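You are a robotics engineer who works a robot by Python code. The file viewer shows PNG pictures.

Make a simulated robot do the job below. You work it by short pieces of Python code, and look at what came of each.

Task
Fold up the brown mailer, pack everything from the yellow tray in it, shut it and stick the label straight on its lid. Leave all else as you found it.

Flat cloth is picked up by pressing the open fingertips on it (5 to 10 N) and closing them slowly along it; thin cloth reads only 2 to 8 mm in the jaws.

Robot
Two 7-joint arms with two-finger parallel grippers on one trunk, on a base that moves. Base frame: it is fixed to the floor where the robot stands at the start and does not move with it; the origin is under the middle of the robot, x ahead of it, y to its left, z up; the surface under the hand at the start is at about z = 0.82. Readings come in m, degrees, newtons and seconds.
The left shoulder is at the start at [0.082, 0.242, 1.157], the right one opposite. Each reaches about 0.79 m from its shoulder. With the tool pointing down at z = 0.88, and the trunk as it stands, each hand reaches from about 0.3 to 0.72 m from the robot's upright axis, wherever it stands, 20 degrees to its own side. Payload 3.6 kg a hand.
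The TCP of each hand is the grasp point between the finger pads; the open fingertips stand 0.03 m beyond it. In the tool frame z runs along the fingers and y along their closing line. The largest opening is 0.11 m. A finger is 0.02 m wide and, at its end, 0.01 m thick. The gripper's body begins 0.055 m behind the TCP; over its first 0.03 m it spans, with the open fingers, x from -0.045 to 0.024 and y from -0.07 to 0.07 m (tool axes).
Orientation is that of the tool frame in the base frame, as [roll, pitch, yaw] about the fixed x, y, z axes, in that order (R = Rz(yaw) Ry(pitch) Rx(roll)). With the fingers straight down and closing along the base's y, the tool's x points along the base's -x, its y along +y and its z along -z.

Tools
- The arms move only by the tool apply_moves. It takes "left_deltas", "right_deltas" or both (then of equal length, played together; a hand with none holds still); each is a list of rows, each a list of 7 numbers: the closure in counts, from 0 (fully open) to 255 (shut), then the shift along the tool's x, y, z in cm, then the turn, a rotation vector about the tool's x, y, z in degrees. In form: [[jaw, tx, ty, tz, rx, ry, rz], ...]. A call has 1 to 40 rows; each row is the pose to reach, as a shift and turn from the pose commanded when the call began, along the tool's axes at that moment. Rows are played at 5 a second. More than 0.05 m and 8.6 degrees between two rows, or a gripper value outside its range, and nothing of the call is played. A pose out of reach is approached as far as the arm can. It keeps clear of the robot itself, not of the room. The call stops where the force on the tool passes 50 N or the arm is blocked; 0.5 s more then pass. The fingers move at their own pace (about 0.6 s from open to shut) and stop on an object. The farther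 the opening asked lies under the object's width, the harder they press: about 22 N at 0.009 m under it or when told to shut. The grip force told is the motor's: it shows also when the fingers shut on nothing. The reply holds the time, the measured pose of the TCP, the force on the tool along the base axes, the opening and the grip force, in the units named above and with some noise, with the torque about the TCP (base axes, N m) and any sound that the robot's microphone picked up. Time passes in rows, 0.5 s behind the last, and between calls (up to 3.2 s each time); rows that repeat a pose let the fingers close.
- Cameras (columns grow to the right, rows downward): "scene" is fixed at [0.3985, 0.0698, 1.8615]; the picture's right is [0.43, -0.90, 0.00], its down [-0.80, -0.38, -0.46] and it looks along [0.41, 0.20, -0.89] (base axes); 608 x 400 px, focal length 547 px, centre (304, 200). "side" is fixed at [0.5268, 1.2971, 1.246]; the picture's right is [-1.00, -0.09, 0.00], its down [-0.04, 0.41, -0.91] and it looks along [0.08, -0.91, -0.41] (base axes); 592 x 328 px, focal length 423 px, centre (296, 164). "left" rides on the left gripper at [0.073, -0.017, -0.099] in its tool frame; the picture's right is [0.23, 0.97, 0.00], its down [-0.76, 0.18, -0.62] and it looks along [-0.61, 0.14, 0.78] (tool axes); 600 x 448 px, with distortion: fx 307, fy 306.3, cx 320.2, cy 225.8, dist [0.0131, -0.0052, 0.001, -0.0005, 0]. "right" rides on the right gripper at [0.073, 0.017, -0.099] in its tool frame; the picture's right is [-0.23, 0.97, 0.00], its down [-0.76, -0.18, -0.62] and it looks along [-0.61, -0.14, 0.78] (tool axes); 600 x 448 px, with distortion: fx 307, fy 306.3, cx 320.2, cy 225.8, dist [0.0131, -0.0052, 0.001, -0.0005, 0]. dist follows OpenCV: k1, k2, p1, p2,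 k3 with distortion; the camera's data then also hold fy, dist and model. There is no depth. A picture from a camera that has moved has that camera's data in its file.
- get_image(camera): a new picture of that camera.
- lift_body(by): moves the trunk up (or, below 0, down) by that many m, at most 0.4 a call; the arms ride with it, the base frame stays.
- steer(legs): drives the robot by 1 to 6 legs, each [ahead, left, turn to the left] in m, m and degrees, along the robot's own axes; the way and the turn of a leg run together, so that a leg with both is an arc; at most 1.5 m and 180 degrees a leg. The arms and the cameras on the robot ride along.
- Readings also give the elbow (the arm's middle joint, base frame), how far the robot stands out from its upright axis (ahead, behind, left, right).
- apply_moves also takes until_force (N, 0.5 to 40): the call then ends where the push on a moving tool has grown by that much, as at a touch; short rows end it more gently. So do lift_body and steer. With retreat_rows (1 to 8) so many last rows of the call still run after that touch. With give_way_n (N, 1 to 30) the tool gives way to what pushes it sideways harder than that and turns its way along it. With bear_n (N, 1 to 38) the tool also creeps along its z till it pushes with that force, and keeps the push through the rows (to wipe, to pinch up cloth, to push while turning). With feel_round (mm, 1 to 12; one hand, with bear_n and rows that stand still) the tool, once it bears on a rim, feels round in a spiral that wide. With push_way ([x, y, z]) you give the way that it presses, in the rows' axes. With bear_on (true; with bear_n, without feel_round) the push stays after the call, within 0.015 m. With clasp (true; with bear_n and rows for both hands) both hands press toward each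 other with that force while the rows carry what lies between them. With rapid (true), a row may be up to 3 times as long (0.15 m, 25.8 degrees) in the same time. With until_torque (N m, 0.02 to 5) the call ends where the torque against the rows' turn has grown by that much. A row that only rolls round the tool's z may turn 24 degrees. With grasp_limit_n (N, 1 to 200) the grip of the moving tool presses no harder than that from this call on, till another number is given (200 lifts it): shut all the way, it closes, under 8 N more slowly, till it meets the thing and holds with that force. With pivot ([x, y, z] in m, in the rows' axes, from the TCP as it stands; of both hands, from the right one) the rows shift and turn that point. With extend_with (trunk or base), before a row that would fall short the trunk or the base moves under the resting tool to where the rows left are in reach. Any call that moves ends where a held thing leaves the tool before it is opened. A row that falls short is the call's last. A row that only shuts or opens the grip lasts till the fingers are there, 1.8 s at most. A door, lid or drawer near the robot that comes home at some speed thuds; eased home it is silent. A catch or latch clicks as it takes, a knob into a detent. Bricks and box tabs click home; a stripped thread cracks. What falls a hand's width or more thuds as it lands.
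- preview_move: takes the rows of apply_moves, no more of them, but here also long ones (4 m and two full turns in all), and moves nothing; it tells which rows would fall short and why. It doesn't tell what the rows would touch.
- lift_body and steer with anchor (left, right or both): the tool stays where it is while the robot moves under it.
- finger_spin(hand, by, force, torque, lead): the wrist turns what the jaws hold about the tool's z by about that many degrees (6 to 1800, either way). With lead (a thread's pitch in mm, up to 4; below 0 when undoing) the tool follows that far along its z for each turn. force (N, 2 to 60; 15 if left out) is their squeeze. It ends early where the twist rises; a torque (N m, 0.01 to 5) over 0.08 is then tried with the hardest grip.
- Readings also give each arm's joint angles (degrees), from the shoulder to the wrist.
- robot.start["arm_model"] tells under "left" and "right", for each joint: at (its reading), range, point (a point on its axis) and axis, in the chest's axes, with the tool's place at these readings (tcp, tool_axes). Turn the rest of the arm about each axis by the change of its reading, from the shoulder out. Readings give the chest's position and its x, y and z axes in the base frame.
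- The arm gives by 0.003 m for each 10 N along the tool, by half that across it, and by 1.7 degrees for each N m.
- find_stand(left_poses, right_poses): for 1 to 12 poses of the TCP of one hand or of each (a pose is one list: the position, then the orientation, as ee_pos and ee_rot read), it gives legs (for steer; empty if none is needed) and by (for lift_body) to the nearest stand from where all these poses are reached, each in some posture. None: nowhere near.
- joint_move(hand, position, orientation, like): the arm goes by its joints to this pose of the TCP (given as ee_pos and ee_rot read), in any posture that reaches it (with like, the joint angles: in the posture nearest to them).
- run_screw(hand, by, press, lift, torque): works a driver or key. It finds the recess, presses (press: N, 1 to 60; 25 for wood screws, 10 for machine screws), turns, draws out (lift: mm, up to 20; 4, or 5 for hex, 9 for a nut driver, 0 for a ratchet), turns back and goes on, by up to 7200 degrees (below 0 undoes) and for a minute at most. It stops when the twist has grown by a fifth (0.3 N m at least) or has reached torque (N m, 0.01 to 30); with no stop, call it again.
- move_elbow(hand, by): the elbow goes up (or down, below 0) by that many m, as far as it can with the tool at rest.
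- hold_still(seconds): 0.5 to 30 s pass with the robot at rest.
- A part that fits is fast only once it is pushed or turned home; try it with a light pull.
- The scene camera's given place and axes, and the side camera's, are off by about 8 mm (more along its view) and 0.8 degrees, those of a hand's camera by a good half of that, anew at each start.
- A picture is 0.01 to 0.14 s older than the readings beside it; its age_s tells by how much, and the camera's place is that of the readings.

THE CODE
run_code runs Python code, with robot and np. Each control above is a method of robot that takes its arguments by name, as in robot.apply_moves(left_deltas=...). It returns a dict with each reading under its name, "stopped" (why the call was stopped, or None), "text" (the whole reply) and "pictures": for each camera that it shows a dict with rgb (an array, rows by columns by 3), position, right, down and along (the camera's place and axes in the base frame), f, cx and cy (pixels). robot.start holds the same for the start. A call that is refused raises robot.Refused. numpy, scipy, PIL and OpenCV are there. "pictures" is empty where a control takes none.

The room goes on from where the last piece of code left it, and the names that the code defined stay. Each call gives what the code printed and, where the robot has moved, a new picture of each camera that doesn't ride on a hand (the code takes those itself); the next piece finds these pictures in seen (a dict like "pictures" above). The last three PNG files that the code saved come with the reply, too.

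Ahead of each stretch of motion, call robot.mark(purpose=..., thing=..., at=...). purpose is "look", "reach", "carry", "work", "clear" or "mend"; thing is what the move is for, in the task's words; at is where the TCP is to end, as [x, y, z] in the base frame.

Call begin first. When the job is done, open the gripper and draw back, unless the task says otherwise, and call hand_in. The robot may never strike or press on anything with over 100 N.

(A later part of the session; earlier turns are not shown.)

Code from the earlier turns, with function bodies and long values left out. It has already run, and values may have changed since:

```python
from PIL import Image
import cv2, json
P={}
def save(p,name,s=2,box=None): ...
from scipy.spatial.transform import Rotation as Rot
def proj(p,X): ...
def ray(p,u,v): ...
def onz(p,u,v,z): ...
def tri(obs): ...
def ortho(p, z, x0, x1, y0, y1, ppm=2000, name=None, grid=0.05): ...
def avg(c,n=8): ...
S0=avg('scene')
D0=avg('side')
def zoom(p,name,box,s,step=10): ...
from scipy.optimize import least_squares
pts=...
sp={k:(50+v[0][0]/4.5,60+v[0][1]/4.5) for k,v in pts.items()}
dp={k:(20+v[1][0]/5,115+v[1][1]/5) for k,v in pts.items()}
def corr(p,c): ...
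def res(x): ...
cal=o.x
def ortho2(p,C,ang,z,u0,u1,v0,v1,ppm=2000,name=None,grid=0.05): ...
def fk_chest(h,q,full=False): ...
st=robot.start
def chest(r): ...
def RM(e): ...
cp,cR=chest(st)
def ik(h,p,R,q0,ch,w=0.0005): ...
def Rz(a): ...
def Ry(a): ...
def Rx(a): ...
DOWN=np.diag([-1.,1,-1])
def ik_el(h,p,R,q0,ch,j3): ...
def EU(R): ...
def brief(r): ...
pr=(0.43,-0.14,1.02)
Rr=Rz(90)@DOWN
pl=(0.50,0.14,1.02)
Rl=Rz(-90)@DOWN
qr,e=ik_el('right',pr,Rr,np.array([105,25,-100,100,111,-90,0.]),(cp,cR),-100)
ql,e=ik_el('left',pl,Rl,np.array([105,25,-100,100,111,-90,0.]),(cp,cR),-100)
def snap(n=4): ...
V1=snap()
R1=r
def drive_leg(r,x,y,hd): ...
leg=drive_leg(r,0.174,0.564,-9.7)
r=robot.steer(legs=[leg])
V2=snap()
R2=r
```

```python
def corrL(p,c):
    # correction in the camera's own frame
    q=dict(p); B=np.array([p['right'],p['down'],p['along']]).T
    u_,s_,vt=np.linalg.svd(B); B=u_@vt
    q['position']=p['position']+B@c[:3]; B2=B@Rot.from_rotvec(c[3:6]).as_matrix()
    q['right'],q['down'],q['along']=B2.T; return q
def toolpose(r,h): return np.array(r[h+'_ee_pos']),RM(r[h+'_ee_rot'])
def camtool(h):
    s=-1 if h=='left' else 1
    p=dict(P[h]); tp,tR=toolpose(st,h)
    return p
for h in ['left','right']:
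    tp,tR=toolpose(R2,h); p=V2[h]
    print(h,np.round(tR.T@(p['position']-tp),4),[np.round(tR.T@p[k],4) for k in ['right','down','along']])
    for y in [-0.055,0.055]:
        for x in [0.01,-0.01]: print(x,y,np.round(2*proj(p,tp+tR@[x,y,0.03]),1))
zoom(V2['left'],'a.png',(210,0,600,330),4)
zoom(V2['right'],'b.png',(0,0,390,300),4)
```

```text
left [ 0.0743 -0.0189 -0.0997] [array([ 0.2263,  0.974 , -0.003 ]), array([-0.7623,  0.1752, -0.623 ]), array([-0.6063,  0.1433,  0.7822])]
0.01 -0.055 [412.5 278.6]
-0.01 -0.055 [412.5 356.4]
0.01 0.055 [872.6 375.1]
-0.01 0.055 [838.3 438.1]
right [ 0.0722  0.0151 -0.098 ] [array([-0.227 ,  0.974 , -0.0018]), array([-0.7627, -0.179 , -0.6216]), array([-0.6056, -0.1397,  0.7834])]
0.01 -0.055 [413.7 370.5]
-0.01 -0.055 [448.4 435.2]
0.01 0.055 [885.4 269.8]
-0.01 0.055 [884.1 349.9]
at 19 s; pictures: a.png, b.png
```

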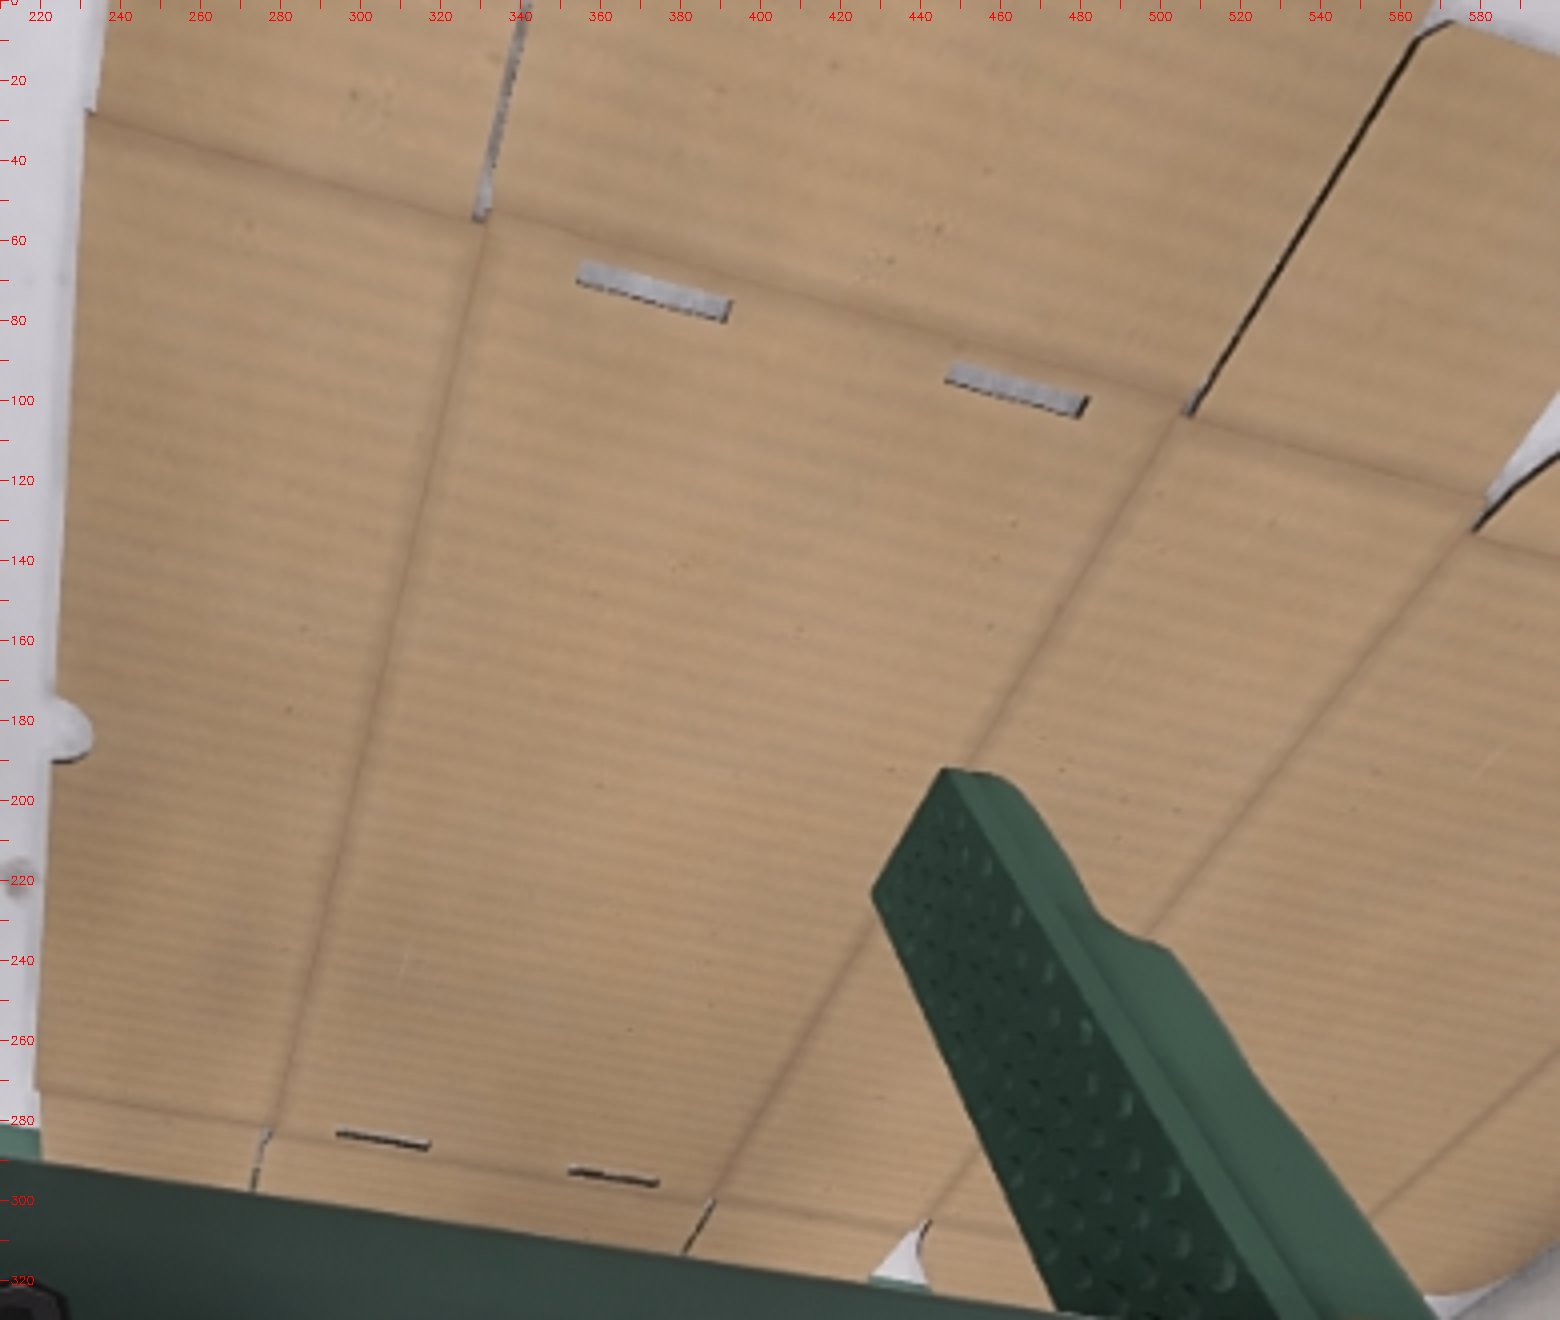

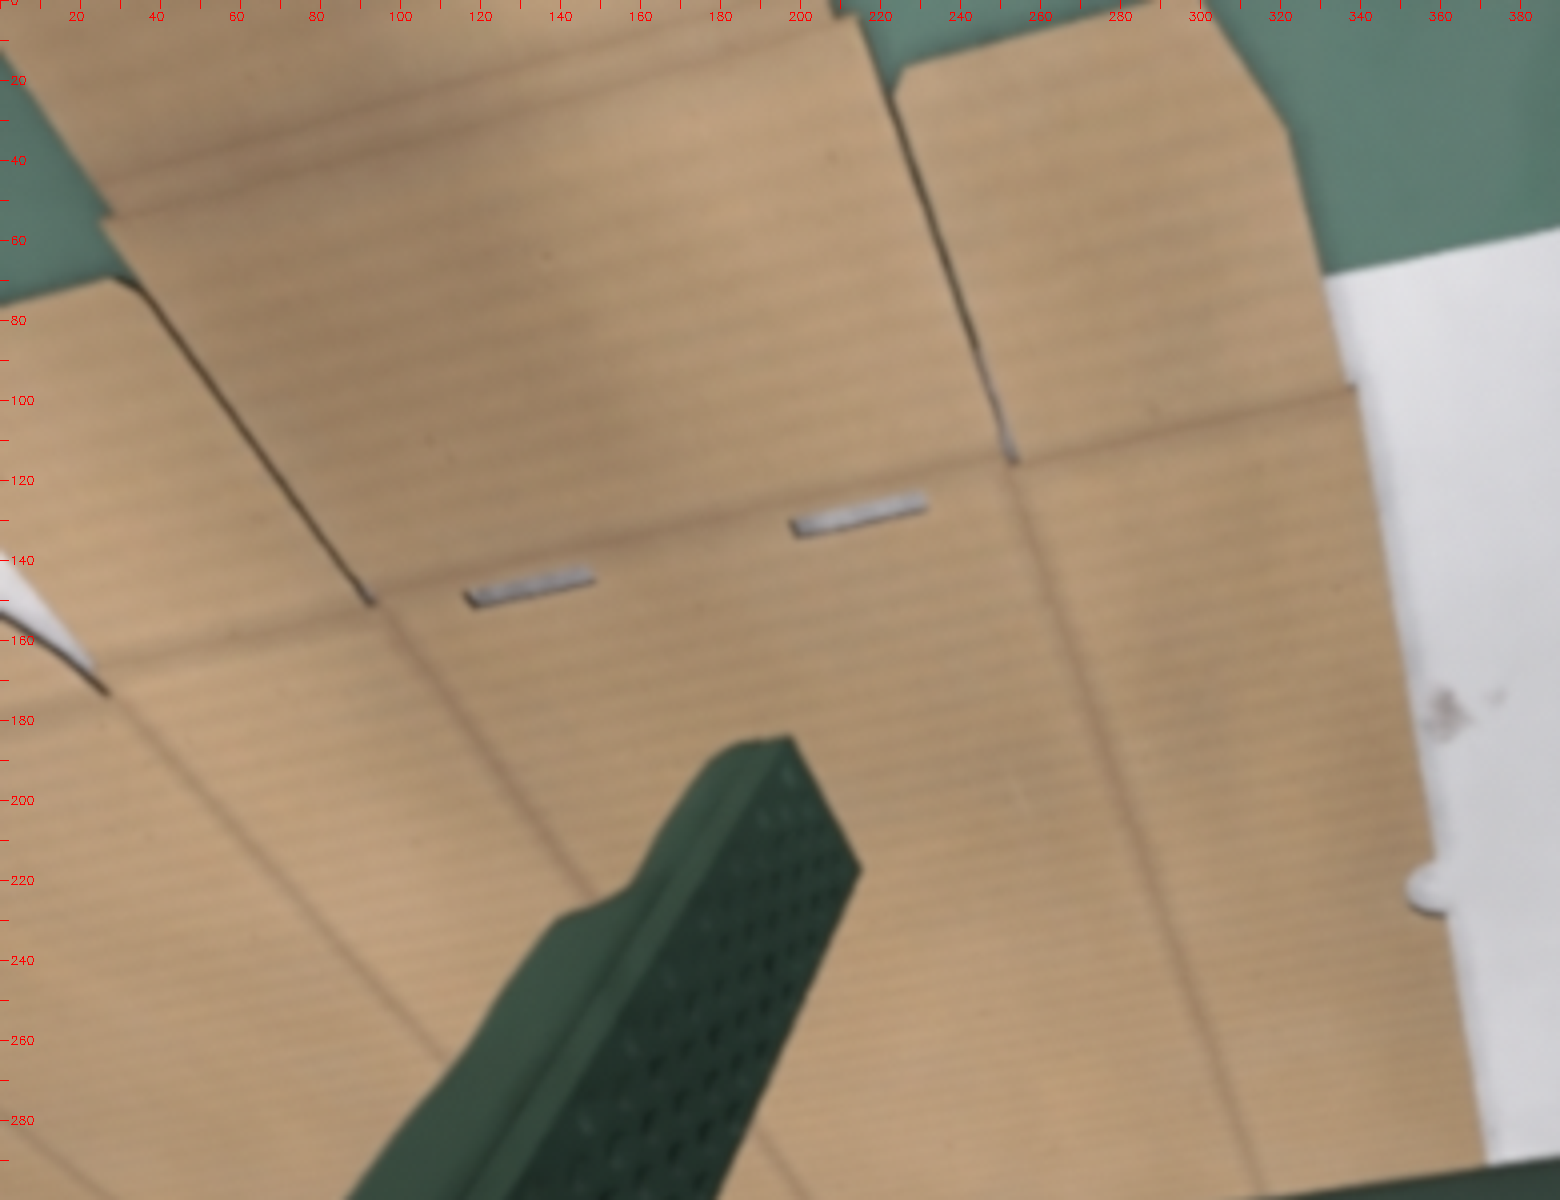

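```python
def draw_pts(p,Xs,box,s,name,col=(255,0,0)):
    zoom(p,name,box,s); a=np.array(Image.open(name))
    for X in Xs:
        uv=proj(p,X); cv2.drawMarker(a,(int((uv[0]-box[0])*s),int((uv[1]-box[1])*s)),col,cv2.MARKER_CROSS,9,1)
    Image.fromarray(a).save(name)
V2b=snap()
for h in ['left','right']: print(V2[h]['position'],V2b[h]['position'])
def tips(r,h,op=0.11):
    tp,tR=toolpose(r,h); return [tp+tR@[x,y,0.03] for y in [-op/2,op/2] for x in [0.01,-0.01]]
draw_pts(corr(V1['side'],cal[6:12]),tips(R1,'left')+tips(R1,'right'),(305,0,405,85),12,'a.png')
draw_pts(corr(V2b['side'],cal[6:12]),tips(R2,'left')+tips(R2,'right'),(180,20,360,145),8,'b.png')
draw_pts(corr(V2b['scene'],cal[:6]),tips(R2,'left')+tips(R2,'right'),(20,100,240,330),5,'c.png')
```

```text
[0.684  0.6979 1.1201] [0.684  0.6979 1.1201]
[0.5463 0.2899 1.1187] [0.5463 0.2899 1.1187]
at 19 s; pictures: a.png, b.png, c.png
```

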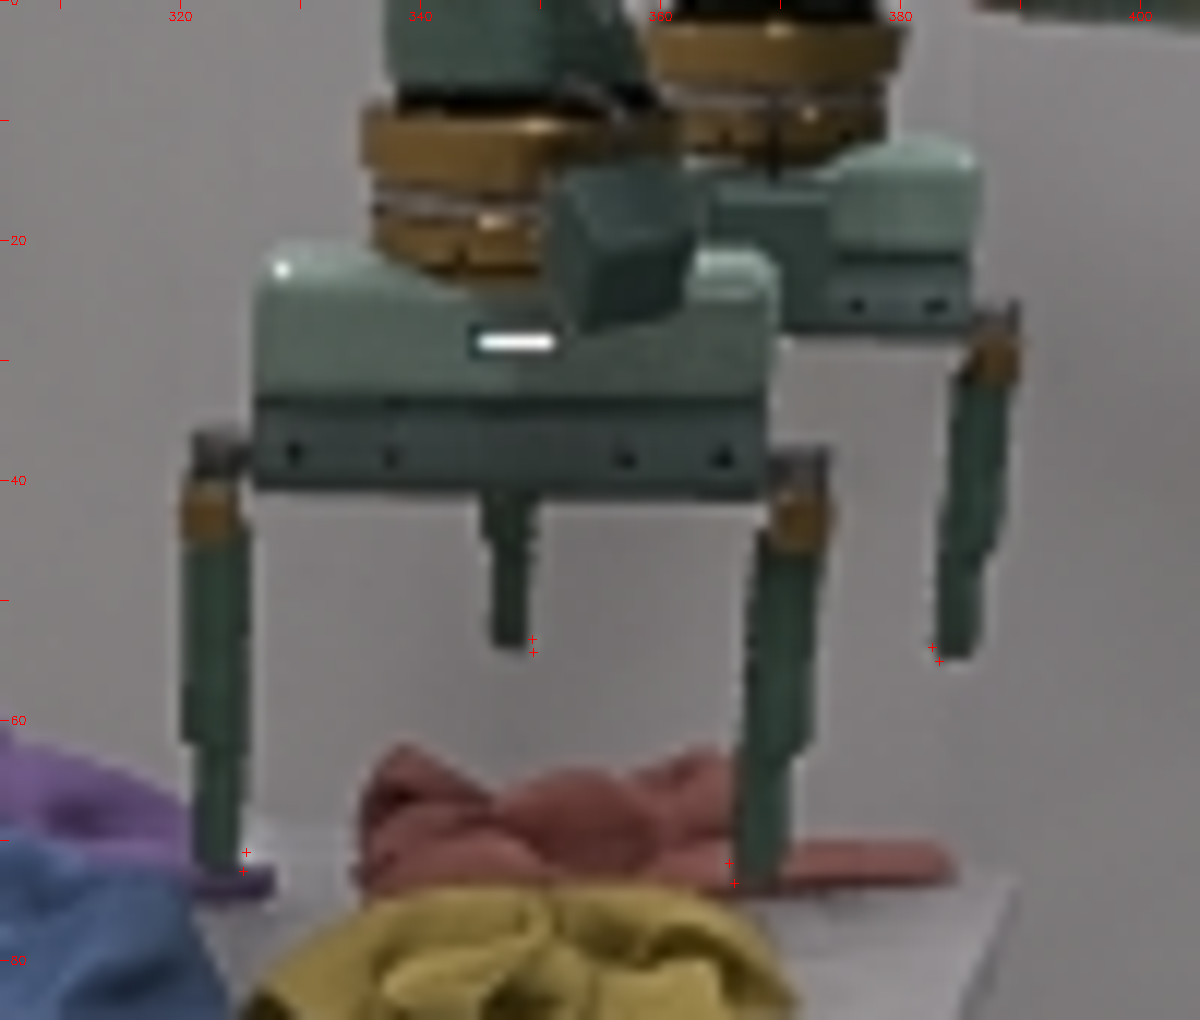

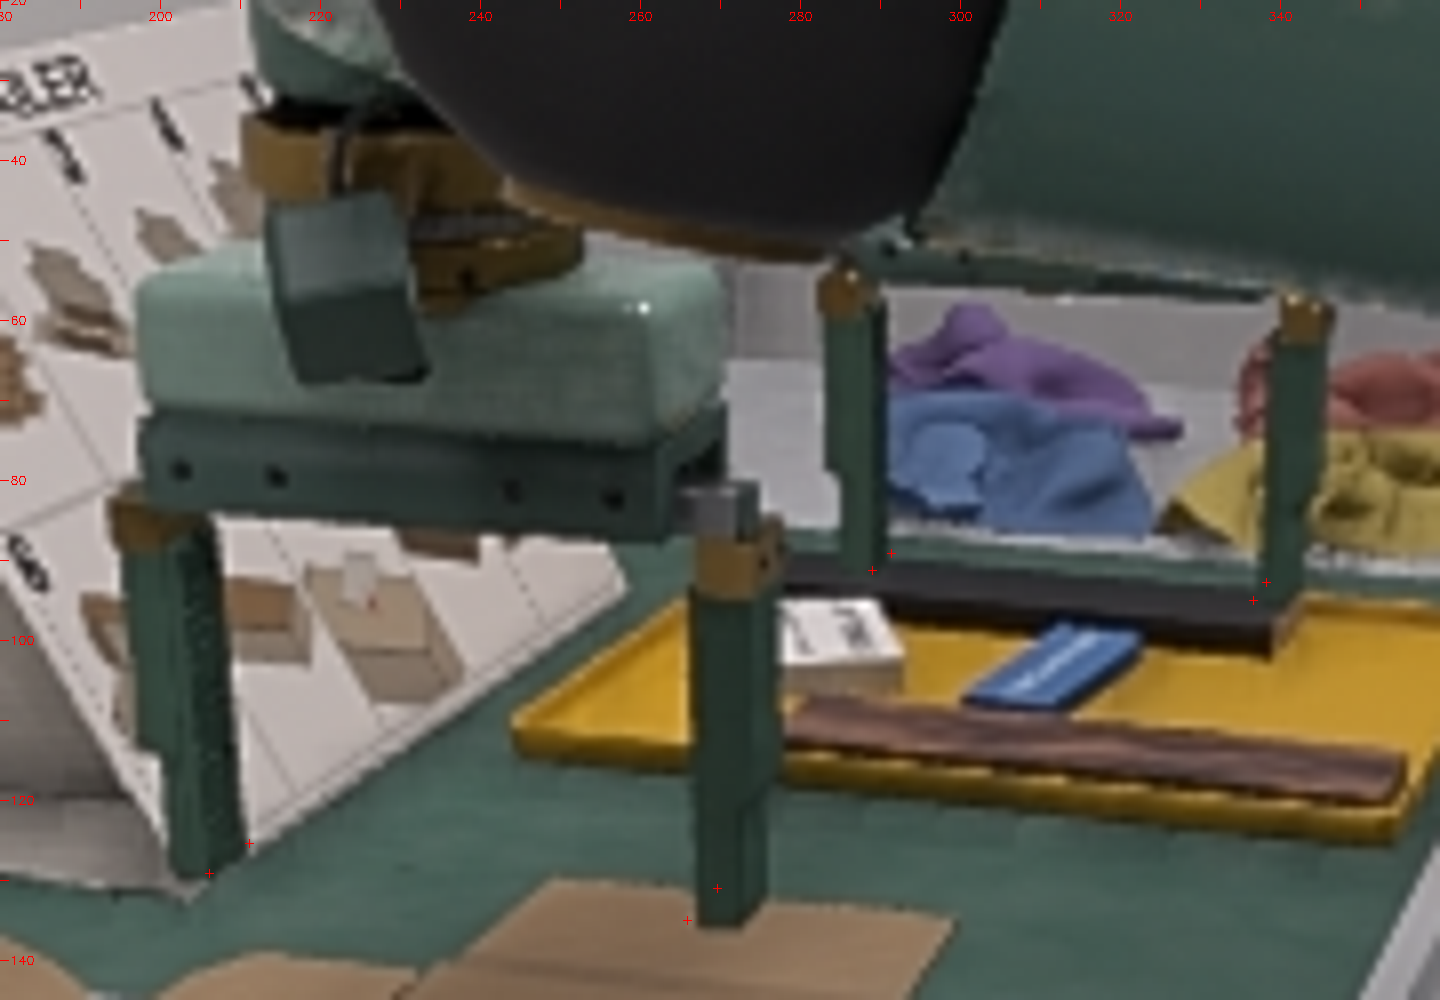

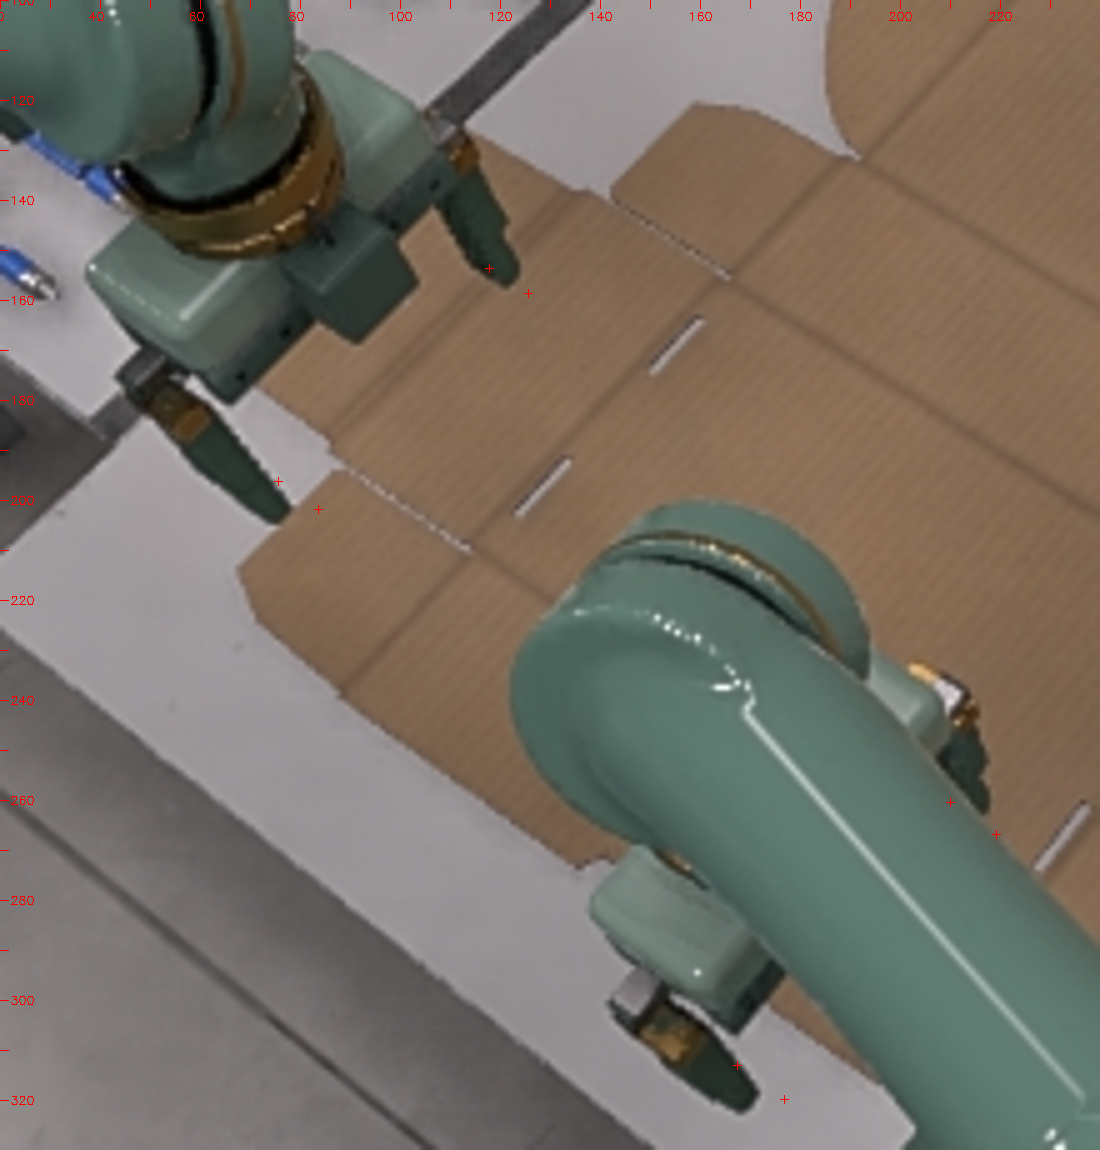

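```python
g=robot.get_image(camera='left'); print(g['text'],g['taken'])
for V,RR in [(P,st),(V1,R1),(V2b,R2)]:
  for h in ['left','right']:
    tp,tR=toolpose(RR,h); p=V[h]
    print(h,np.round(tR.T@(p['position']-tp),4),[np.round(tR.T@p[k],4) for k in ['right','down','along']])
r=robot.hold_still(seconds=0.5); brief(r); V2=snap(); R2=r
for h in ['left','right']:
    tp,tR=toolpose(r,h); p=V2[h]
    print(h,p['position'],np.round(tR.T@(p['position']-tp),4),[np.round(tR.T@p[k],4) for k in ['right','down','along']])
print(np.abs(V2['left']['rgb'].astype(int)-V2b['left']['rgb']).mean())
```

```text
taken 
left [ 0.0744 -0.0156 -0.0984] [array([ 2.262e-01,  9.741e-01, -6.000e-04]), array([-0.7613,  0.1764, -0.6239]), array([-0.6077,  0.1416,  0.7815])]
right [ 0.0732  0.0167 -0.0974] [array([-0.2265,  0.974 , -0.001 ]), array([-0.7613, -0.1776, -0.6236]), array([-0.6077, -0.1405,  0.7816])]
left [ 0.0732 -0.0177 -0.0996] [array([2.272e-01, 9.738e-01, 7.000e-04]), array([-0.7609,  0.1779, -0.624 ]), array([-0.6078,  0.1412,  0.7815])]
right [ 0.0749  0.0159 -0.0994] [array([-2.283e-01,  9.736e-01, -3.000e-04]), array([-0.7616, -0.1788, -0.623 ]), array([-0.6066, -0.1419,  0.7822])]
left [ 0.0743 -0.0189 -0.0997] [array([ 0.2263,  0.974 , -0.003 ]), array([-0.7623,  0.1752, -0.623 ]), array([-0.6063,  0.1433,  0.7822])]
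right [ 0.0722  0.0151 -0.098 ] [array([-0.227 ,  0.974 , -0.0018]), array([-0.7627, -0.179 , -0.6216]), array([-0.6056, -0.1397,  0.7834])]
t 19.1 stopped: None
  left [0.6895 0.6213 1.0202] [-1.797e+02  1.000e-01  8.030e+01] F [0.2, 0.0, 0.3] T [-0.01, 0.02, 0.04] op 0.1102 g 0.0 q [ 115.   33. -100.   99.  135. -105.    8.]
  right [0.5747 0.3582 1.0199] [-1.799e+02  1.000e-01 -9.980e+01] F [0.8, -0.3, 0.2] T [0.02, 0.0, 0.0] op 0.1101 g 0.0 q [ 118.   38. -100.  116.  135. -102.   18.]
left [0.6843 0.6964 1.1202] [ 0.073  -0.0183 -0.1   ] [array([ 0.2265,  0.974 , -0.0016]), array([-0.7619,  0.1762, -0.6232]), array([-0.6068,  0.1423,  0.782 ])]
right [0.5452 0.288  1.1179] [ 0.074   0.0169 -0.0982] [array([-0.2264,  0.9739, -0.003 ]), array([-0.7619, -0.1791, -0.6225]), array([-0.6068, -0.1386,  0.7827])]
1.170548115079365
at 19 s; pictures: scene, side
```

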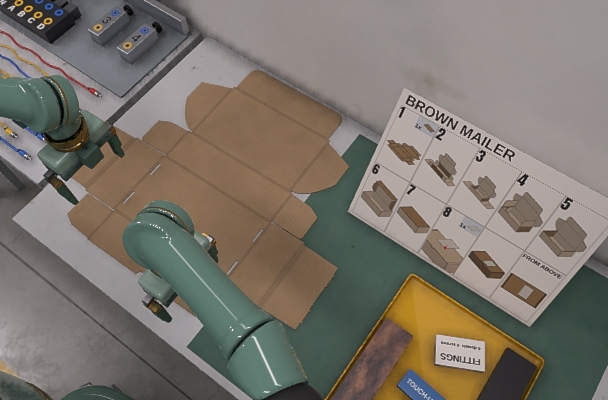

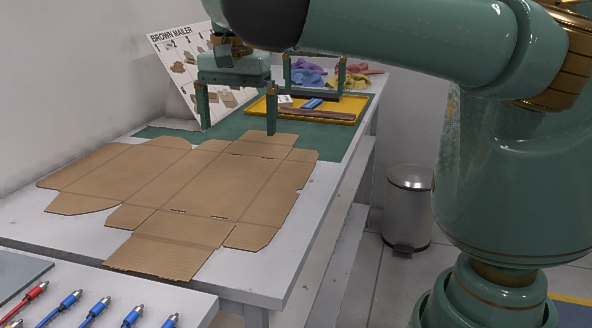

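```python
MNT={'left':dict(position=np.array([0.0735,-0.0172,-0.099]),right=np.array([0.2265,0.974,0]),down=np.array([-0.7617,0.177,-0.6233]),along=np.array([-0.6071,0.1412,0.782])),
'right':dict(position=np.array([0.0735,0.0172,-0.099]),right=np.array([-0.2265,0.974,0]),down=np.array([-0.7617,-0.177,-0.6233]),along=np.array([-0.6071,-0.1412,0.782]))}
def handcam(p,h,pose,c):
    m=corrL(MNT[h],c); tp,tR=pose; q=dict(p)
    q['position']=tp+tR@m['position']
    for k in ['right','down','along']: q[k]=tR@m[k]
    return q
TP={('2','left'):(np.array([0.68955,0.62135,1.0203]),RM([-179.7,0.1,80.3])),('2','right'):(np.array([0.5742,0.3584,1.0204]),RM([-179.9,0.1,-99.8])),
('1','left'):toolpose(R1,'left'),('1','right'):(np.array([0.4296,-0.1401,1.0198]),RM([180,0.1,-90.1])),('0','left'):toolpose(st,'left'),('0','right'):toolpose(st,'right')}
obs=[]
for k in pts:
    if k in ('BL','FL','BR','FR'): continue
    obs+= [(k,'scene',sp[k],0.5),(k,'side',dp[k],0.6)]
for k,uv in dict(FTL=(86,108),sLf=(654,291),sLb=(1017,389),sRf=(384,1140),sRb=(614,1177),HL=(1474,531),HR=(929,1221),FTR=(36,1089),eFR=(267,1129),eBR=(712,1200),eFL=(480,220),eBL=(1187,416)).items(): obs.append((k,('2','left'),(210+uv[0]/4,uv[1]/4),0.4))
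for k,uv in dict(sRb=(530,587),sRf=(860,514),FTR=(1356,385),HR=(109,694),eFR=(1013,464),eBR=(373,605),oRb=(101,220),oRf=(856,14),mat=(796*2,110*2),spot=(1446,712)).items(): obs.append((k,('2','right'),(uv[0]/4,uv[1]/4),0.4))
obs+=[('spot',('2','left'),(428/2,438/2),1.0),('spot','scene',(50+486/4.5,60+1060/4.5),0.7),('oRb','scene',(50+1143/4.5,60+824/4.5),0.5),('oRf','scene',(50+928/4.5,60+1112/4.5),0.5),
('RIn',('1','left'),(949/2,125/2),0.5),('mat','scene',tuple(proj(S0,[1.1-709/1200,1-762/1200,0.82])),0.7)]
names=sorted(set(o[0] for o in obs)); 
def getcam(c,x):
    if c=='scene': return corr(S0,x[:6])
    if c=='side': return corr(D0,x[6:12])
    return handcam(P[c[1]],c[1],TP[c],x[12:18] if c[1]=='left' else x[18:24])
x0=np.r_[cal[:12],np.zeros(12),0.8245,0.008,0.056,0.03]
X0=[]
for n in names:
    o=[o for o in obs if o[0]==n][0]; X0+=list(onz(getcam(o[1],x0),*o[2],0.8245)[:2])
fc={'left':[(398,278),(398,356),(891,384),(856,446)],'right':[(395,369),(431,434),(909,264),(906,343)]}
def res(x):
    z,w,g,tz=x[24:28]; XY=x[28:].reshape(-1,2); r=[]
    cams={c:getcam(c,x) for c in set(o[1] for o in obs)}
    for n,c,uv,s in obs:
        i=names.index(n); r+=list((proj(cams[c],[*XY[i],z-(0.0015 if n in('mat','spot') else 0)])-uv)/s)
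    for h in ['left','right']:
        cam=handcam(P[h],h,(np.zeros(3),np.eye(3)),x[12:18] if h=='left' else x[18:24])
        for (a,b),uv in zip([(w,-g),(-w,-g),(w,g),(-w,g)],fc[h]): r+=list((proj(cam,[a,b,tz])-np.array(uv)/2)/0.5)
    d=cams['side']; gm=g+0.005
    for key,t,uv in [(('2','left'),(w,-gm),(180+720/8,20+928/8)),(('2','left'),(w,gm),(180+189/8,20+877/8)),(('1','left'),(w,-gm),(305+758/12,882/12)),(('1','left'),(w,gm),(305+217/12,870/12)),
        (('1','right'),(-w,gm),(305+955/12,660/12)),(('1','right'),(-w,-gm),(305+509/12,651/12)),(('0','right'),(0,g+0.01),(230+583/4,347/4)),(('0','left'),(0,g+0.01),(230+1290/4,619/4)),(('0','left'),(0,-g),(230+1157/4,501/4))]:
        tp,tR=TP[key]; r+=list((proj(d,tp+tR@[t[0],t[1],tz])-uv)/0.5)
    r+=list(x[:3]/0.006)+list(x[3:6]/0.009)+list(x[6:9]/0.006)+list(x[9:12]/0.009)
    for i in [12,18]: r+=list(x[i:i+3]/0.004)+list(x[i+3:i+6]/0.005)
    r+=[(z-0.823)/0.01,(tz-0.03)/0.001,(g-0.055)/0.003]
    return np.array(r)
o=least_squares(res,np.r_[x0,X0],x_scale=0.001); CAL=o.x
np.set_printoptions(suppress=True,linewidth=160)
print(np.round(CAL[:24].reshape(4,6),4),np.round(CAL[24:28],4),np.sqrt(np.mean(o.fun**2))); print(np.round(o.fun,1))
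W2=dict(zip(names,CAL[28:].reshape(-1,2)))
C=np.r_[np.mean([W2[k] for k in ['sLf','sLb','sRf','sRb']],0),0]
vv=W2['sLf']+W2['sLb']-W2['sRf']-W2['sRb']+W2['FTL']-W2['FTR']+W2['HL']-W2['HR']+W2['LIf']+W2['LIn']-W2['RIf']-W2['RIn']; ang=np.degrees(np.arctan2(-vv[0],vv[1])); print(C,ang)
for k in W2: print(k,np.round((Rz(-ang)@(np.r_[W2[k],0]-C))[:2],4))
```

```text
[[-0.0083 -0.0042  0.0097  0.0008  0.0005 -0.0154]
 [-0.0028  0.0022  0.001   0.0096  0.0015  0.0086]
 [-0.0026 -0.0014  0.0064  0.0064  0.0049 -0.0017]
 [-0.0034  0.0007  0.0109  0.004   0.0125 -0.0019]] [0.8231 0.0093 0.0559 0.0294] 0.6444312413772545
[ 0.3 -0.7  0.6  0.5 -0.2  0.9 -0.7 -0.2 -0.1  0.1 -0.1 -0.2 -0.1  1.3 -0.1  0.2 -0.1  0.2 -0.2 -0.3  0.  -0.4  0.5  0.1 -1.   0.3 -0.7 -0.6 -0.1 -0.4  0.5
 -0.9  0.6 -0.9  0.4  0.4 -1.1 -0.7 -1.4  0.2  0.4  0.1  0.1 -0.3  0.5  0.1  0.1 -0.7  0.1 -0.1 -0.1 -0.4  0.3 -0.2  0.4  0.3  0.   0.1 -0.  -0.3 -0.  -0.2
 -0.8 -0.9  0.3 -0.1 -0.2 -0.2 -0.7  1.  -0.9  0.3  1.1 -1.1  1.1  0.4  0.  -0.   0.  -0.   0.2 -0.2 -0.6  0.  -0.5  0.2 -0.1  0.   0.5 -0.8  0.7 -0.6  0.
  0.1 -0.1  0.2  0.  -0.3  0.4  0.6  0.   1.4  0.7 -0.1  0.4  0.3  0.2  0.9  0.6  0.1 -0.8 -1.1 -0.3  0.7  0.3 -0.2  0.   0.1 -0.3 -0.5  0.4  0.8 -0.3  0.5
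  0.4 -1.1 -0.8  0.5 -0.   0.3  0.4  0.5  0.1  0.3 -0.3  0.4  0.3 -0.1 -0.2  0.  -0.3  0.5  1.1  0.4 -0.8 -0.6 -1.4 -0.7  1.6  0.1  0.1 -1.7 -0.5  0.4  0.2
  1.1  0.2  1.  -0.6 -0.3  1.6  1.3  1.  -0.3 -0.8  0.2  2.7  0.8  2.5 -0.4  0.  -0.6  0.3]
[0.75004563 0.48980693 0.        ] -10.004669806520093
FTL [-0.1641  0.146 ]
FTR [-0.1637 -0.1449]
HL [0.1666 0.1377]
HR [ 0.1662 -0.1385]
LD [0.291  0.2113]
LIf [0.0761 0.3194]
LIn [-0.0758  0.3188]
RD [ 0.2916 -0.2104]
RIf [ 0.0756 -0.3191]
RIn [-0.0758 -0.3188]
eBL [0.0837 0.1452]
eBR [ 0.0834 -0.1458]
eFL [-0.0831  0.1456]
eFR [-0.0832 -0.145 ]
mat [-0.2178 -0.1663]
oRb [ 0.0818 -0.232 ]
oRf [-0.0834 -0.2312]
sLb [0.0431 0.1416]
sLf [-0.0433  0.1415]
sRb [ 0.0433 -0.1417]
sRf [-0.0431 -0.1414]
spot [-0.1728 -0.0563]
at 19 s; pictures: none, as the robot has not moved
```

```python
from scipy.interpolate import PchipInterpolator
from scipy.spatial.transform import Slerp
ZT=0.8231  # top of the board
BOX=dict(C=C.copy(),ang=ang)
def BW(u,v,z=0.0): return np.array([BOX['C'][0],BOX['C'][1],ZT])+Rz(BOX['ang'])@np.array([u,v,z])
def WB(p): return Rz(-BOX['ang'])@(np.array(p)-np.array([BOX['C'][0],BOX['C'][1],ZT]))
def BR(yaw=0,fwd=0,left=0):
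    # tool down, yawed; then its fingers tipped forward (+u) by fwd and toward +v by left
    return Rz(BOX['ang'])@Rx(left)@Ry(-fwd)@Rz(yaw)@DOWN
LAST=[r]
CMD={'left':[TP[('2','left')][0].copy(),TP[('2','left')][1].copy(),0],'right':[TP[('2','right')][0].copy(),TP[('2','right')][1].copy(),0]}
def J(op): return float(np.clip(255*(1-op/0.11),0,255))
def at(tip,R,off=(0,0,0.03)): return np.array(tip)-R@np.array(off)
def resync(h,r=None):
    r=r or LAST[0]; p,R=toolpose(r,h); F=np.array(r[h+'_wrist_force']); Ft=R.T@F
    if np.linalg.norm(F)<1.5: Ft=Ft*0
    CMD[h][0]=p-R@(Ft*np.array([0.00015,0.00015,0.0003])); CMD[h][1]=R
def plan(h,wps,v=0.15,w=35,n=None,smooth=True,ease=True):
    W_=[tuple(CMD[h])]+[(np.array(x[0],float),x[1],x[2]) for x in wps]
    d=[max(np.linalg.norm(b[0]-a[0])/v,np.degrees(Rot.from_matrix(a[1].T@b[1]).magnitude())/w,abs(b[2]-a[2])/400,1e-3) for a,b in zip(W_,W_[1:])]
    T=np.r_[0,np.cumsum(d)]
    if n is None: n=max(int(np.ceil((T[-1]*(1.15 if ease else 1))/0.2)),1)
    s=np.arange(1,n+1)/n
    if ease: s=0.7*s+0.3*(3*s*s-2*s**3)
    t=np.clip(s*T[-1],0,T[-1])
    Pp=np.array([x[0] for x in W_])
    pos=PchipInterpolator(T,Pp)(t) if smooth and len(T)>2 else np.stack([np.interp(t,T,Pp[:,i]) for i in range(3)],1)
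    Rs=Slerp(T,Rot.from_matrix([x[1] for x in W_]))(t).as_matrix(); js=np.interp(t,T,[x[2] for x in W_])
    return list(zip(pos,Rs,js))
def torows(h,path):
    p0,R0,_=CMD[h]
    return [[float(j),*(100*R0.T@(p-p0)).tolist(),*np.degrees(Rot.from_matrix(R0.T@R).as_rotvec()).tolist()] for p,R,j in path]
def mk(L=None,R=None,hold=0,**k):
    pk={a:k[a] for a in ['v','w','n','smooth','ease'] if a in k}
    ps={h:plan(h,x,**pk) for h,x in [('left',L),('right',R)] if x}
    n=max(len(x) for x in ps.values()); pk['n']=n
    ps={h:plan(h,x,**pk) for h,x in [('left',L),('right',R)] if x}
    return {h:x+[x[-1]]*hold for h,x in ps.items()}
def prev(L=None,R=None,**k):
    ps=mk(L,R,**k); o=robot.preview_move(**{h+'_deltas':torows(h,x) for h,x in ps.items()}); print(len(list(ps.values())[0]),'rows:',o['text'])
def play(ps,quiet=False,**k):
    r=robot.apply_moves(**{h+'_deltas':torows(h,x) for h,x in ps.items()},**k); LAST[0]=r
    for h,x in ps.items():
        CMD[h]=[np.array(x[-1][0]),x[-1][1],x[-1][2]]
        if r['stopped'] or 'bear_n' in k or 'give_way_n' in k: resync(h,r)
    if not quiet: rep(r,list(ps))
    return r
def go(L=None,R=None,hold=0,quiet=False,**k):
    pk={a:k.pop(a) for a in ['v','w','n','smooth','ease'] if a in k}
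    return play(mk(L,R,hold,**pk),quiet=quiet,**k)
def rep(r,hs=('left','right')):
    print('t',r.get('time'),'stopped:',r['stopped'])
    for h in ['left','right']:
        p,R=toolpose(r,h); B=Rz(-BOX['ang'])
        print(' ',h,'tip(uvz)',np.round(WB(p+R@[0,0,0.03]),4),'err mm',np.round(1000*B@(p-CMD[h][0]),1),'deg',round(np.degrees(Rot.from_matrix(R.T@CMD[h][1]).magnitude()),1),'F',np.round(B@r[h+'_wrist_force'],1),'T',np.round(B@r[h+'_ft_torque'],2),'op',r[h+'_opening'],'g',r[h+'_gripper_force'],'q',np.round(r[h+'_joint angles']))
    for l in r['text'].split('\n'):
        k=l.split(':')[0]
        if not any(k==x for x in ['time','trunk travel left (down, up)','robot x, y, heading','stands out','chest position','chest axes']) and not any(k==h+x for h in ['left','right'] for x in ['_ee_pos','_ee_rot','_wrist_force','_ft_torque','_opening','_gripper_force','_joint angles','_elbow']): print('  >',l)
def look(n=3):
    V=snap(n); r=LAST[0]
    V['scene']=corr(V['scene'],CAL[:6]); V['side']=corr(V['side'],CAL[6:12])
    V['left']=handcam(V['left'],'left',toolpose(r,'left'),CAL[12:18]); V['right']=handcam(V['right'],'right',toolpose(r,'right'),CAL[18:24])
    return V
# box model: panels as polygons in the flat blank; tree of hinges
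def mir(Pn,s): return [(u,s*v) for u,v in Pn]
PAN={'base':(None,None,None,[(-.082,-.148),(.082,-.148),(.082,.148),(-.082,.148)]),
'F':('base',(-.082,0),(0,1),[(-.082,-.145),(-.164,-.145),(-.164,-.01),(-.154,0),(-.164,.01),(-.164,.145),(-.082,.145)]),
'B':('base',(.082,0),(0,-1),[(.082,-.145),(.165,-.145),(.165,.145),(.082,.145)]),
'lid':('B',(.165,0),(0,-1),[(.165,-.138),(.324,-.138),(.324,.138),(.165,.138)]),
'tuck':('lid',(.324,0),(0,-1),[(.324,-.132),(.38,-.132),(.393,-.126),(.399,-.113),(.399,.113),(.393,.126),(.38,.132),(.324,.132)])}
for n_,s in [('L',1),('R',-1)]:
    PAN['eF'+n_]=('F',(0,s*.145),(s,0),mir([(-.0848,.145),(-.0848,.217),(-.088,.222),(-.146,.222),(-.158,.199),(-.162,.145)],s))
    PAN['eB'+n_]=('B',(0,s*.145),(s,0),mir([(.0848,.145),(.0848,.217),(.088,.222),(.146,.222),(.158,.199),(.162,.145)],s))
    PAN['o'+n_]=('base',(0,s*.148),(s,0),mir([(-.0825,.148),(-.0825,.2315),(.0825,.2315),(.0825,.148)],s))
    PAN['s'+n_]=('o'+n_,(0,s*.2315),(s,0),mir([(-.079,.2315),(-.079,.2385),(.079,.2385),(.079,.2315)],s))
    PAN['i'+n_]=('s'+n_,(0,s*.2385),(s,0),mir([(-.079,.2385),(-.0758,.319),(.0758,.319),(.079,.2385)],s))
    PAN['d'+n_]=('lid',(0,s*.138),(s,0),mir([(.1675,.138),(.171,.155),(.185,.175),(.21,.196),(.236,.211),(.291,.211),(.316,.138)],s))
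SLOTS=[[(a*.026,s*.139),(a*.0605,s*.139),(a*.0605,s*.144),(a*.026,s*.144)] for a in(1,-1) for s in(1,-1)]
A={k:0.0 for k in PAN}
def panT(k,A):
    par,p,ax,_=PAN[k]
    if par is None: return np.eye(3),np.zeros(3)
    R0,t0=panT(par,A); Rk=Rot.from_rotvec(np.radians(A[k])*np.array([*ax,0.])).as_matrix(); p=np.array([*p,0.])
    return R0@Rk,R0@(p-Rk@p)+t0
def pp(k,u,v,w=0,A_=None):
    R,t=panT(k,A_ or A); return R@np.array([u,v,w])+t
def overlay(p,name,s=2,box=None,A_=None,col=(255,0,0),extra=()):
    box=box or (0,0,p['rgb'].shape[1],p['rgb'].shape[0])
    im=Image.fromarray(p['rgb']).crop(box); a=np.array(im.resize((int(im.width*s),int(im.height*s)),Image.BICUBIC))
    polys=[[BW(*pp(k,u,v,0,A_)) for u,v in PAN[k][3]] for k in PAN]+[[BW(u,v) for u,v in S_] for S_ in SLOTS]+list(extra)
    for Q in polys:
        for x,y in zip(Q,list(Q[1:])+[Q[0]]):
            m=max(2,int(np.linalg.norm(np.array(x)-y)/0.004)); X=np.linspace(x,y,m); dz=(X-p['position'])@p['along']
            X=X[dz>0.35*np.linalg.norm(X-p['position'],axis=1)]
            for uv in (proj(p,X)-box[:2])*s:
                if 0<=uv[0]<a.shape[1] and 0<=uv[1]<a.shape[0]: cv2.circle(a,(int(uv[0]),int(uv[1])),1,col,-1)
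    if name: Image.fromarray(a).save(name)
    return a
RL=BR(-90,0,-12); RRt=BR(90,2,0)
Lw=[(at(BW(0.06,0.075,0.012),RL),RL,0)]
Rw=[(at(BW(-0.171,-0.06,0.010),RRt,(0,0.0555,0.03)),RRt,0)]
prev(Lw,Rw)
robot.mark(purpose='reach',thing='brown mailer: base and front wall',at=Rw[0][0].tolist())
r=go(Lw,Rw)
V3=look(); R3=r; overlay(V3['left'],'a.png'); overlay(V3['right'],'b.png')
```

```text
9 rows: every row is in reach
t 22.1 stopped: None
  left tip(uvz) [0.0602 0.0753 0.0126] err mm [0.1 0.4 0.6] deg 0.4 F [-0.1 -0.4  0.3] T [ 0.   -0.01  0.03] op 0.1102 g 0.1 q [ 89.  11. -89.  44. 120. -89. -33.]
  right tip(uvz) [-0.116  -0.0595  0.0107] err mm [-0.3  0.5 -1.2] deg 0.4 F [0.8 0.6 0.4] T [-0.02  0.02  0.02] op 0.1101 g 0.1 q [  96.   18. -104.   98.  109.  -90.   18.]
  > left joints allow a turn about the tool's z of: [140.0, -220.0]
  > right joints allow a turn about the tool's z of: [180.0, -200.0]
at 22 s; pictures: scene, side, a.png, b.png
```

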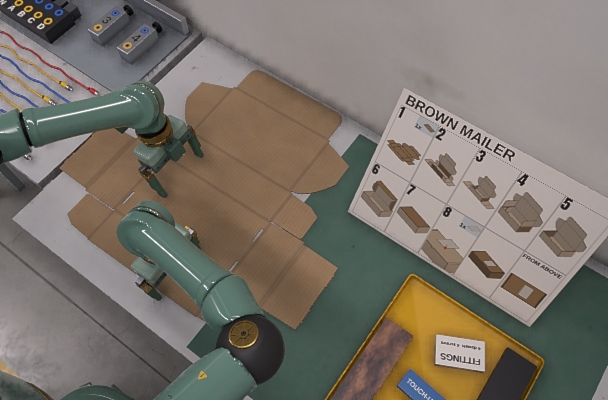

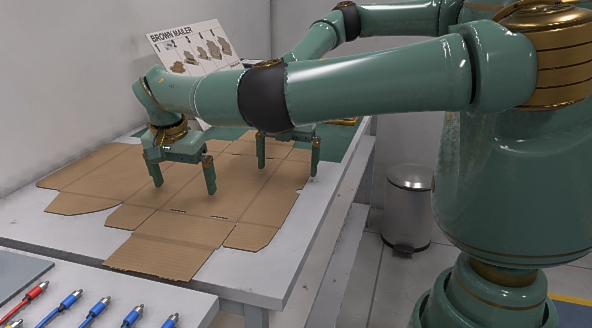

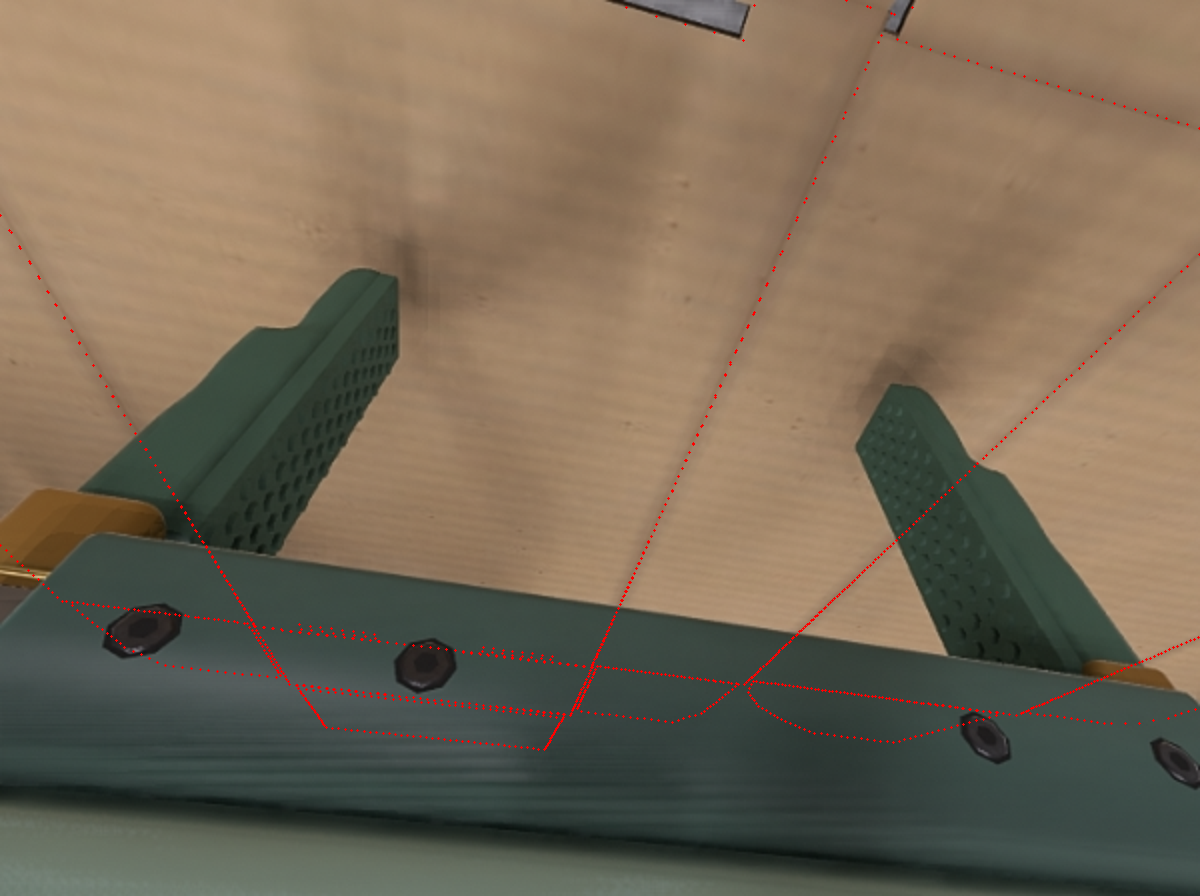

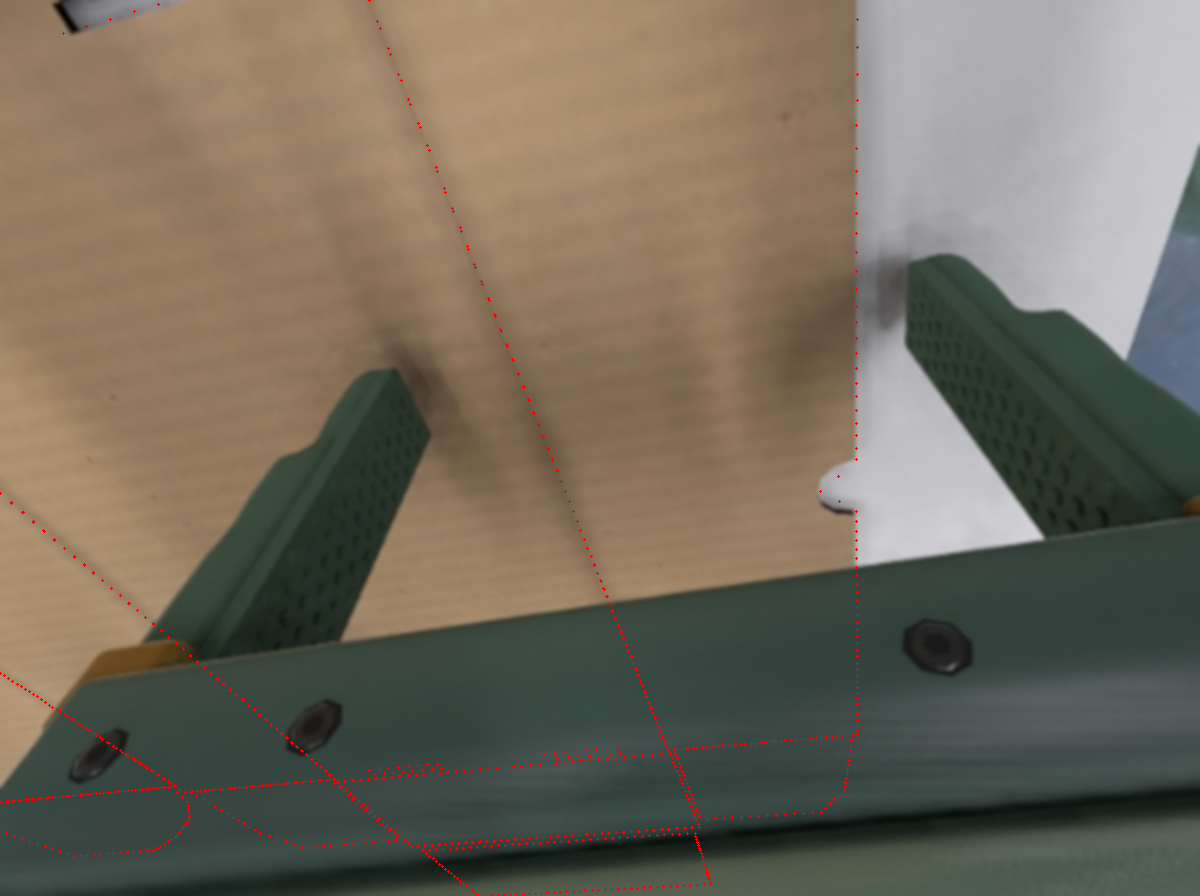

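```python
def rel(h,du=0,dv=0,dz=0,R=None,j=None):
    c=CMD[h]; return (c[0]+Rz(BOX['ang'])@np.array([du,dv,dz]),c[1] if R is None else R,c[2] if j is None else j)
def way(h,d): return (CMD[h][1].T@Rz(BOX['ang'])@np.array(d,float)).tolist()
robot.mark(purpose='work',thing='brown mailer: hold the base down',at=rel('left',dz=-0.011)[0].tolist())
r=go(L=[rel('left',dz=-0.017)],n=5,ease=False,until_force=4)
r=go(L=[rel('left')],n=4,bear_n=20,bear_on=True,push_way=way('left',(0,0,-1)))
robot.mark(purpose='reach',thing='brown mailer: front wall edge',at=rel('right',dz=-0.012)[0].tolist())
r=go(R=[rel('right',dz=-0.016)],n=8,ease=False,until_force=2)
```

```text
t 23.6 stopped: stopped in row 5 (left hand): the force on the tool changed by as much as was asked; the commanded pose now lies on the row's line, as far along as the tool got
  left tip(uvz) [0.061  0.0752 0.0019] err mm [0. 0. 0.] deg 0.0 F [-0.3 -0.4  0.2] T [-0.03 -0.02  0.  ] op 0.1102 g 0.1 q [ 88.  10. -88.  43. 119. -89. -34.]
  right tip(uvz) [-0.1161 -0.0595  0.0108] err mm [-0.4  0.5 -1.1] deg 0.4 F [ 0.1 -1.   0. ] T [ 0.01 -0.03 -0.01] op 0.1101 g 0.1 q [  96.   18. -104.   98.  109.  -90.   18.]
  > left joints allow a turn about the tool's z of: [140.0, -220.0]
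  > stopped in row 5 (left hand): the force on the tool changed by as much as was asked; the commanded pose now lies on the row's line, as far along as the tool got
t 24.5 stopped: None
  left tip(uvz) [0.0605 0.0755 0.0008] err mm [-0.1  0.7  6.1] deg 0.0 F [-0.4  0.3 20.7] T [0.07 0.31 0.04] op 0.1096 g 0.0 q [ 88.  10. -88.  41. 119. -89. -35.]
  right tip(uvz) [-0.1171 -0.0617  0.0113] err mm [-1.4 -1.7 -0.6] deg 0.4 F [ 0.1 -0.3 -0.6] T [-0.03  0.02  0.02] op 0.1101 g 0.1 q [  96.   18. -104.   98.  109.  -90.   18.]
  > left_mean force: [0.33, -0.45, 14.26]
  > left_still pressing with: 20
  > right_mean force: [-0.08, 0.0, -0.21]
  > left joints allow a turn about the tool's z of: [140.0, -220.0]
t 26.8 stopped: stopped in row 8 (right hand): the force on the tool changed by as much as was asked; the commanded pose now lies on the row's line, as far along as the tool got
  left tip(uvz) [0.0605 0.0755 0.0009] err mm [-0.1  0.7  6.2] deg 0.0 F [ 0.1  0.2 17.6] T [0.08 0.3  0.04] op 0.1096 g 0.1 q [ 88.  10. -88.  41. 119. -89. -35.]
  right tip(uvz) [-0.1193 -0.0598 -0.0012] err mm [0. 0. 0.] deg 0.0 F [0.6 0.1 0.2] T [ 0.   -0.01  0.04] op 0.1101 g 0.1 q [  95.   18. -104.   97.  107.  -89.   18.]
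  > left_still pressing with: 20
  > right joints allow a turn about the tool's z of: [180.0, -200.0]
  > stopped in row 8 (right hand): the force on the tool changed by as much as was asked; the commanded pose now lies on the row's line, as far along as the tool got
at 27 s; pictures: scene, side
```

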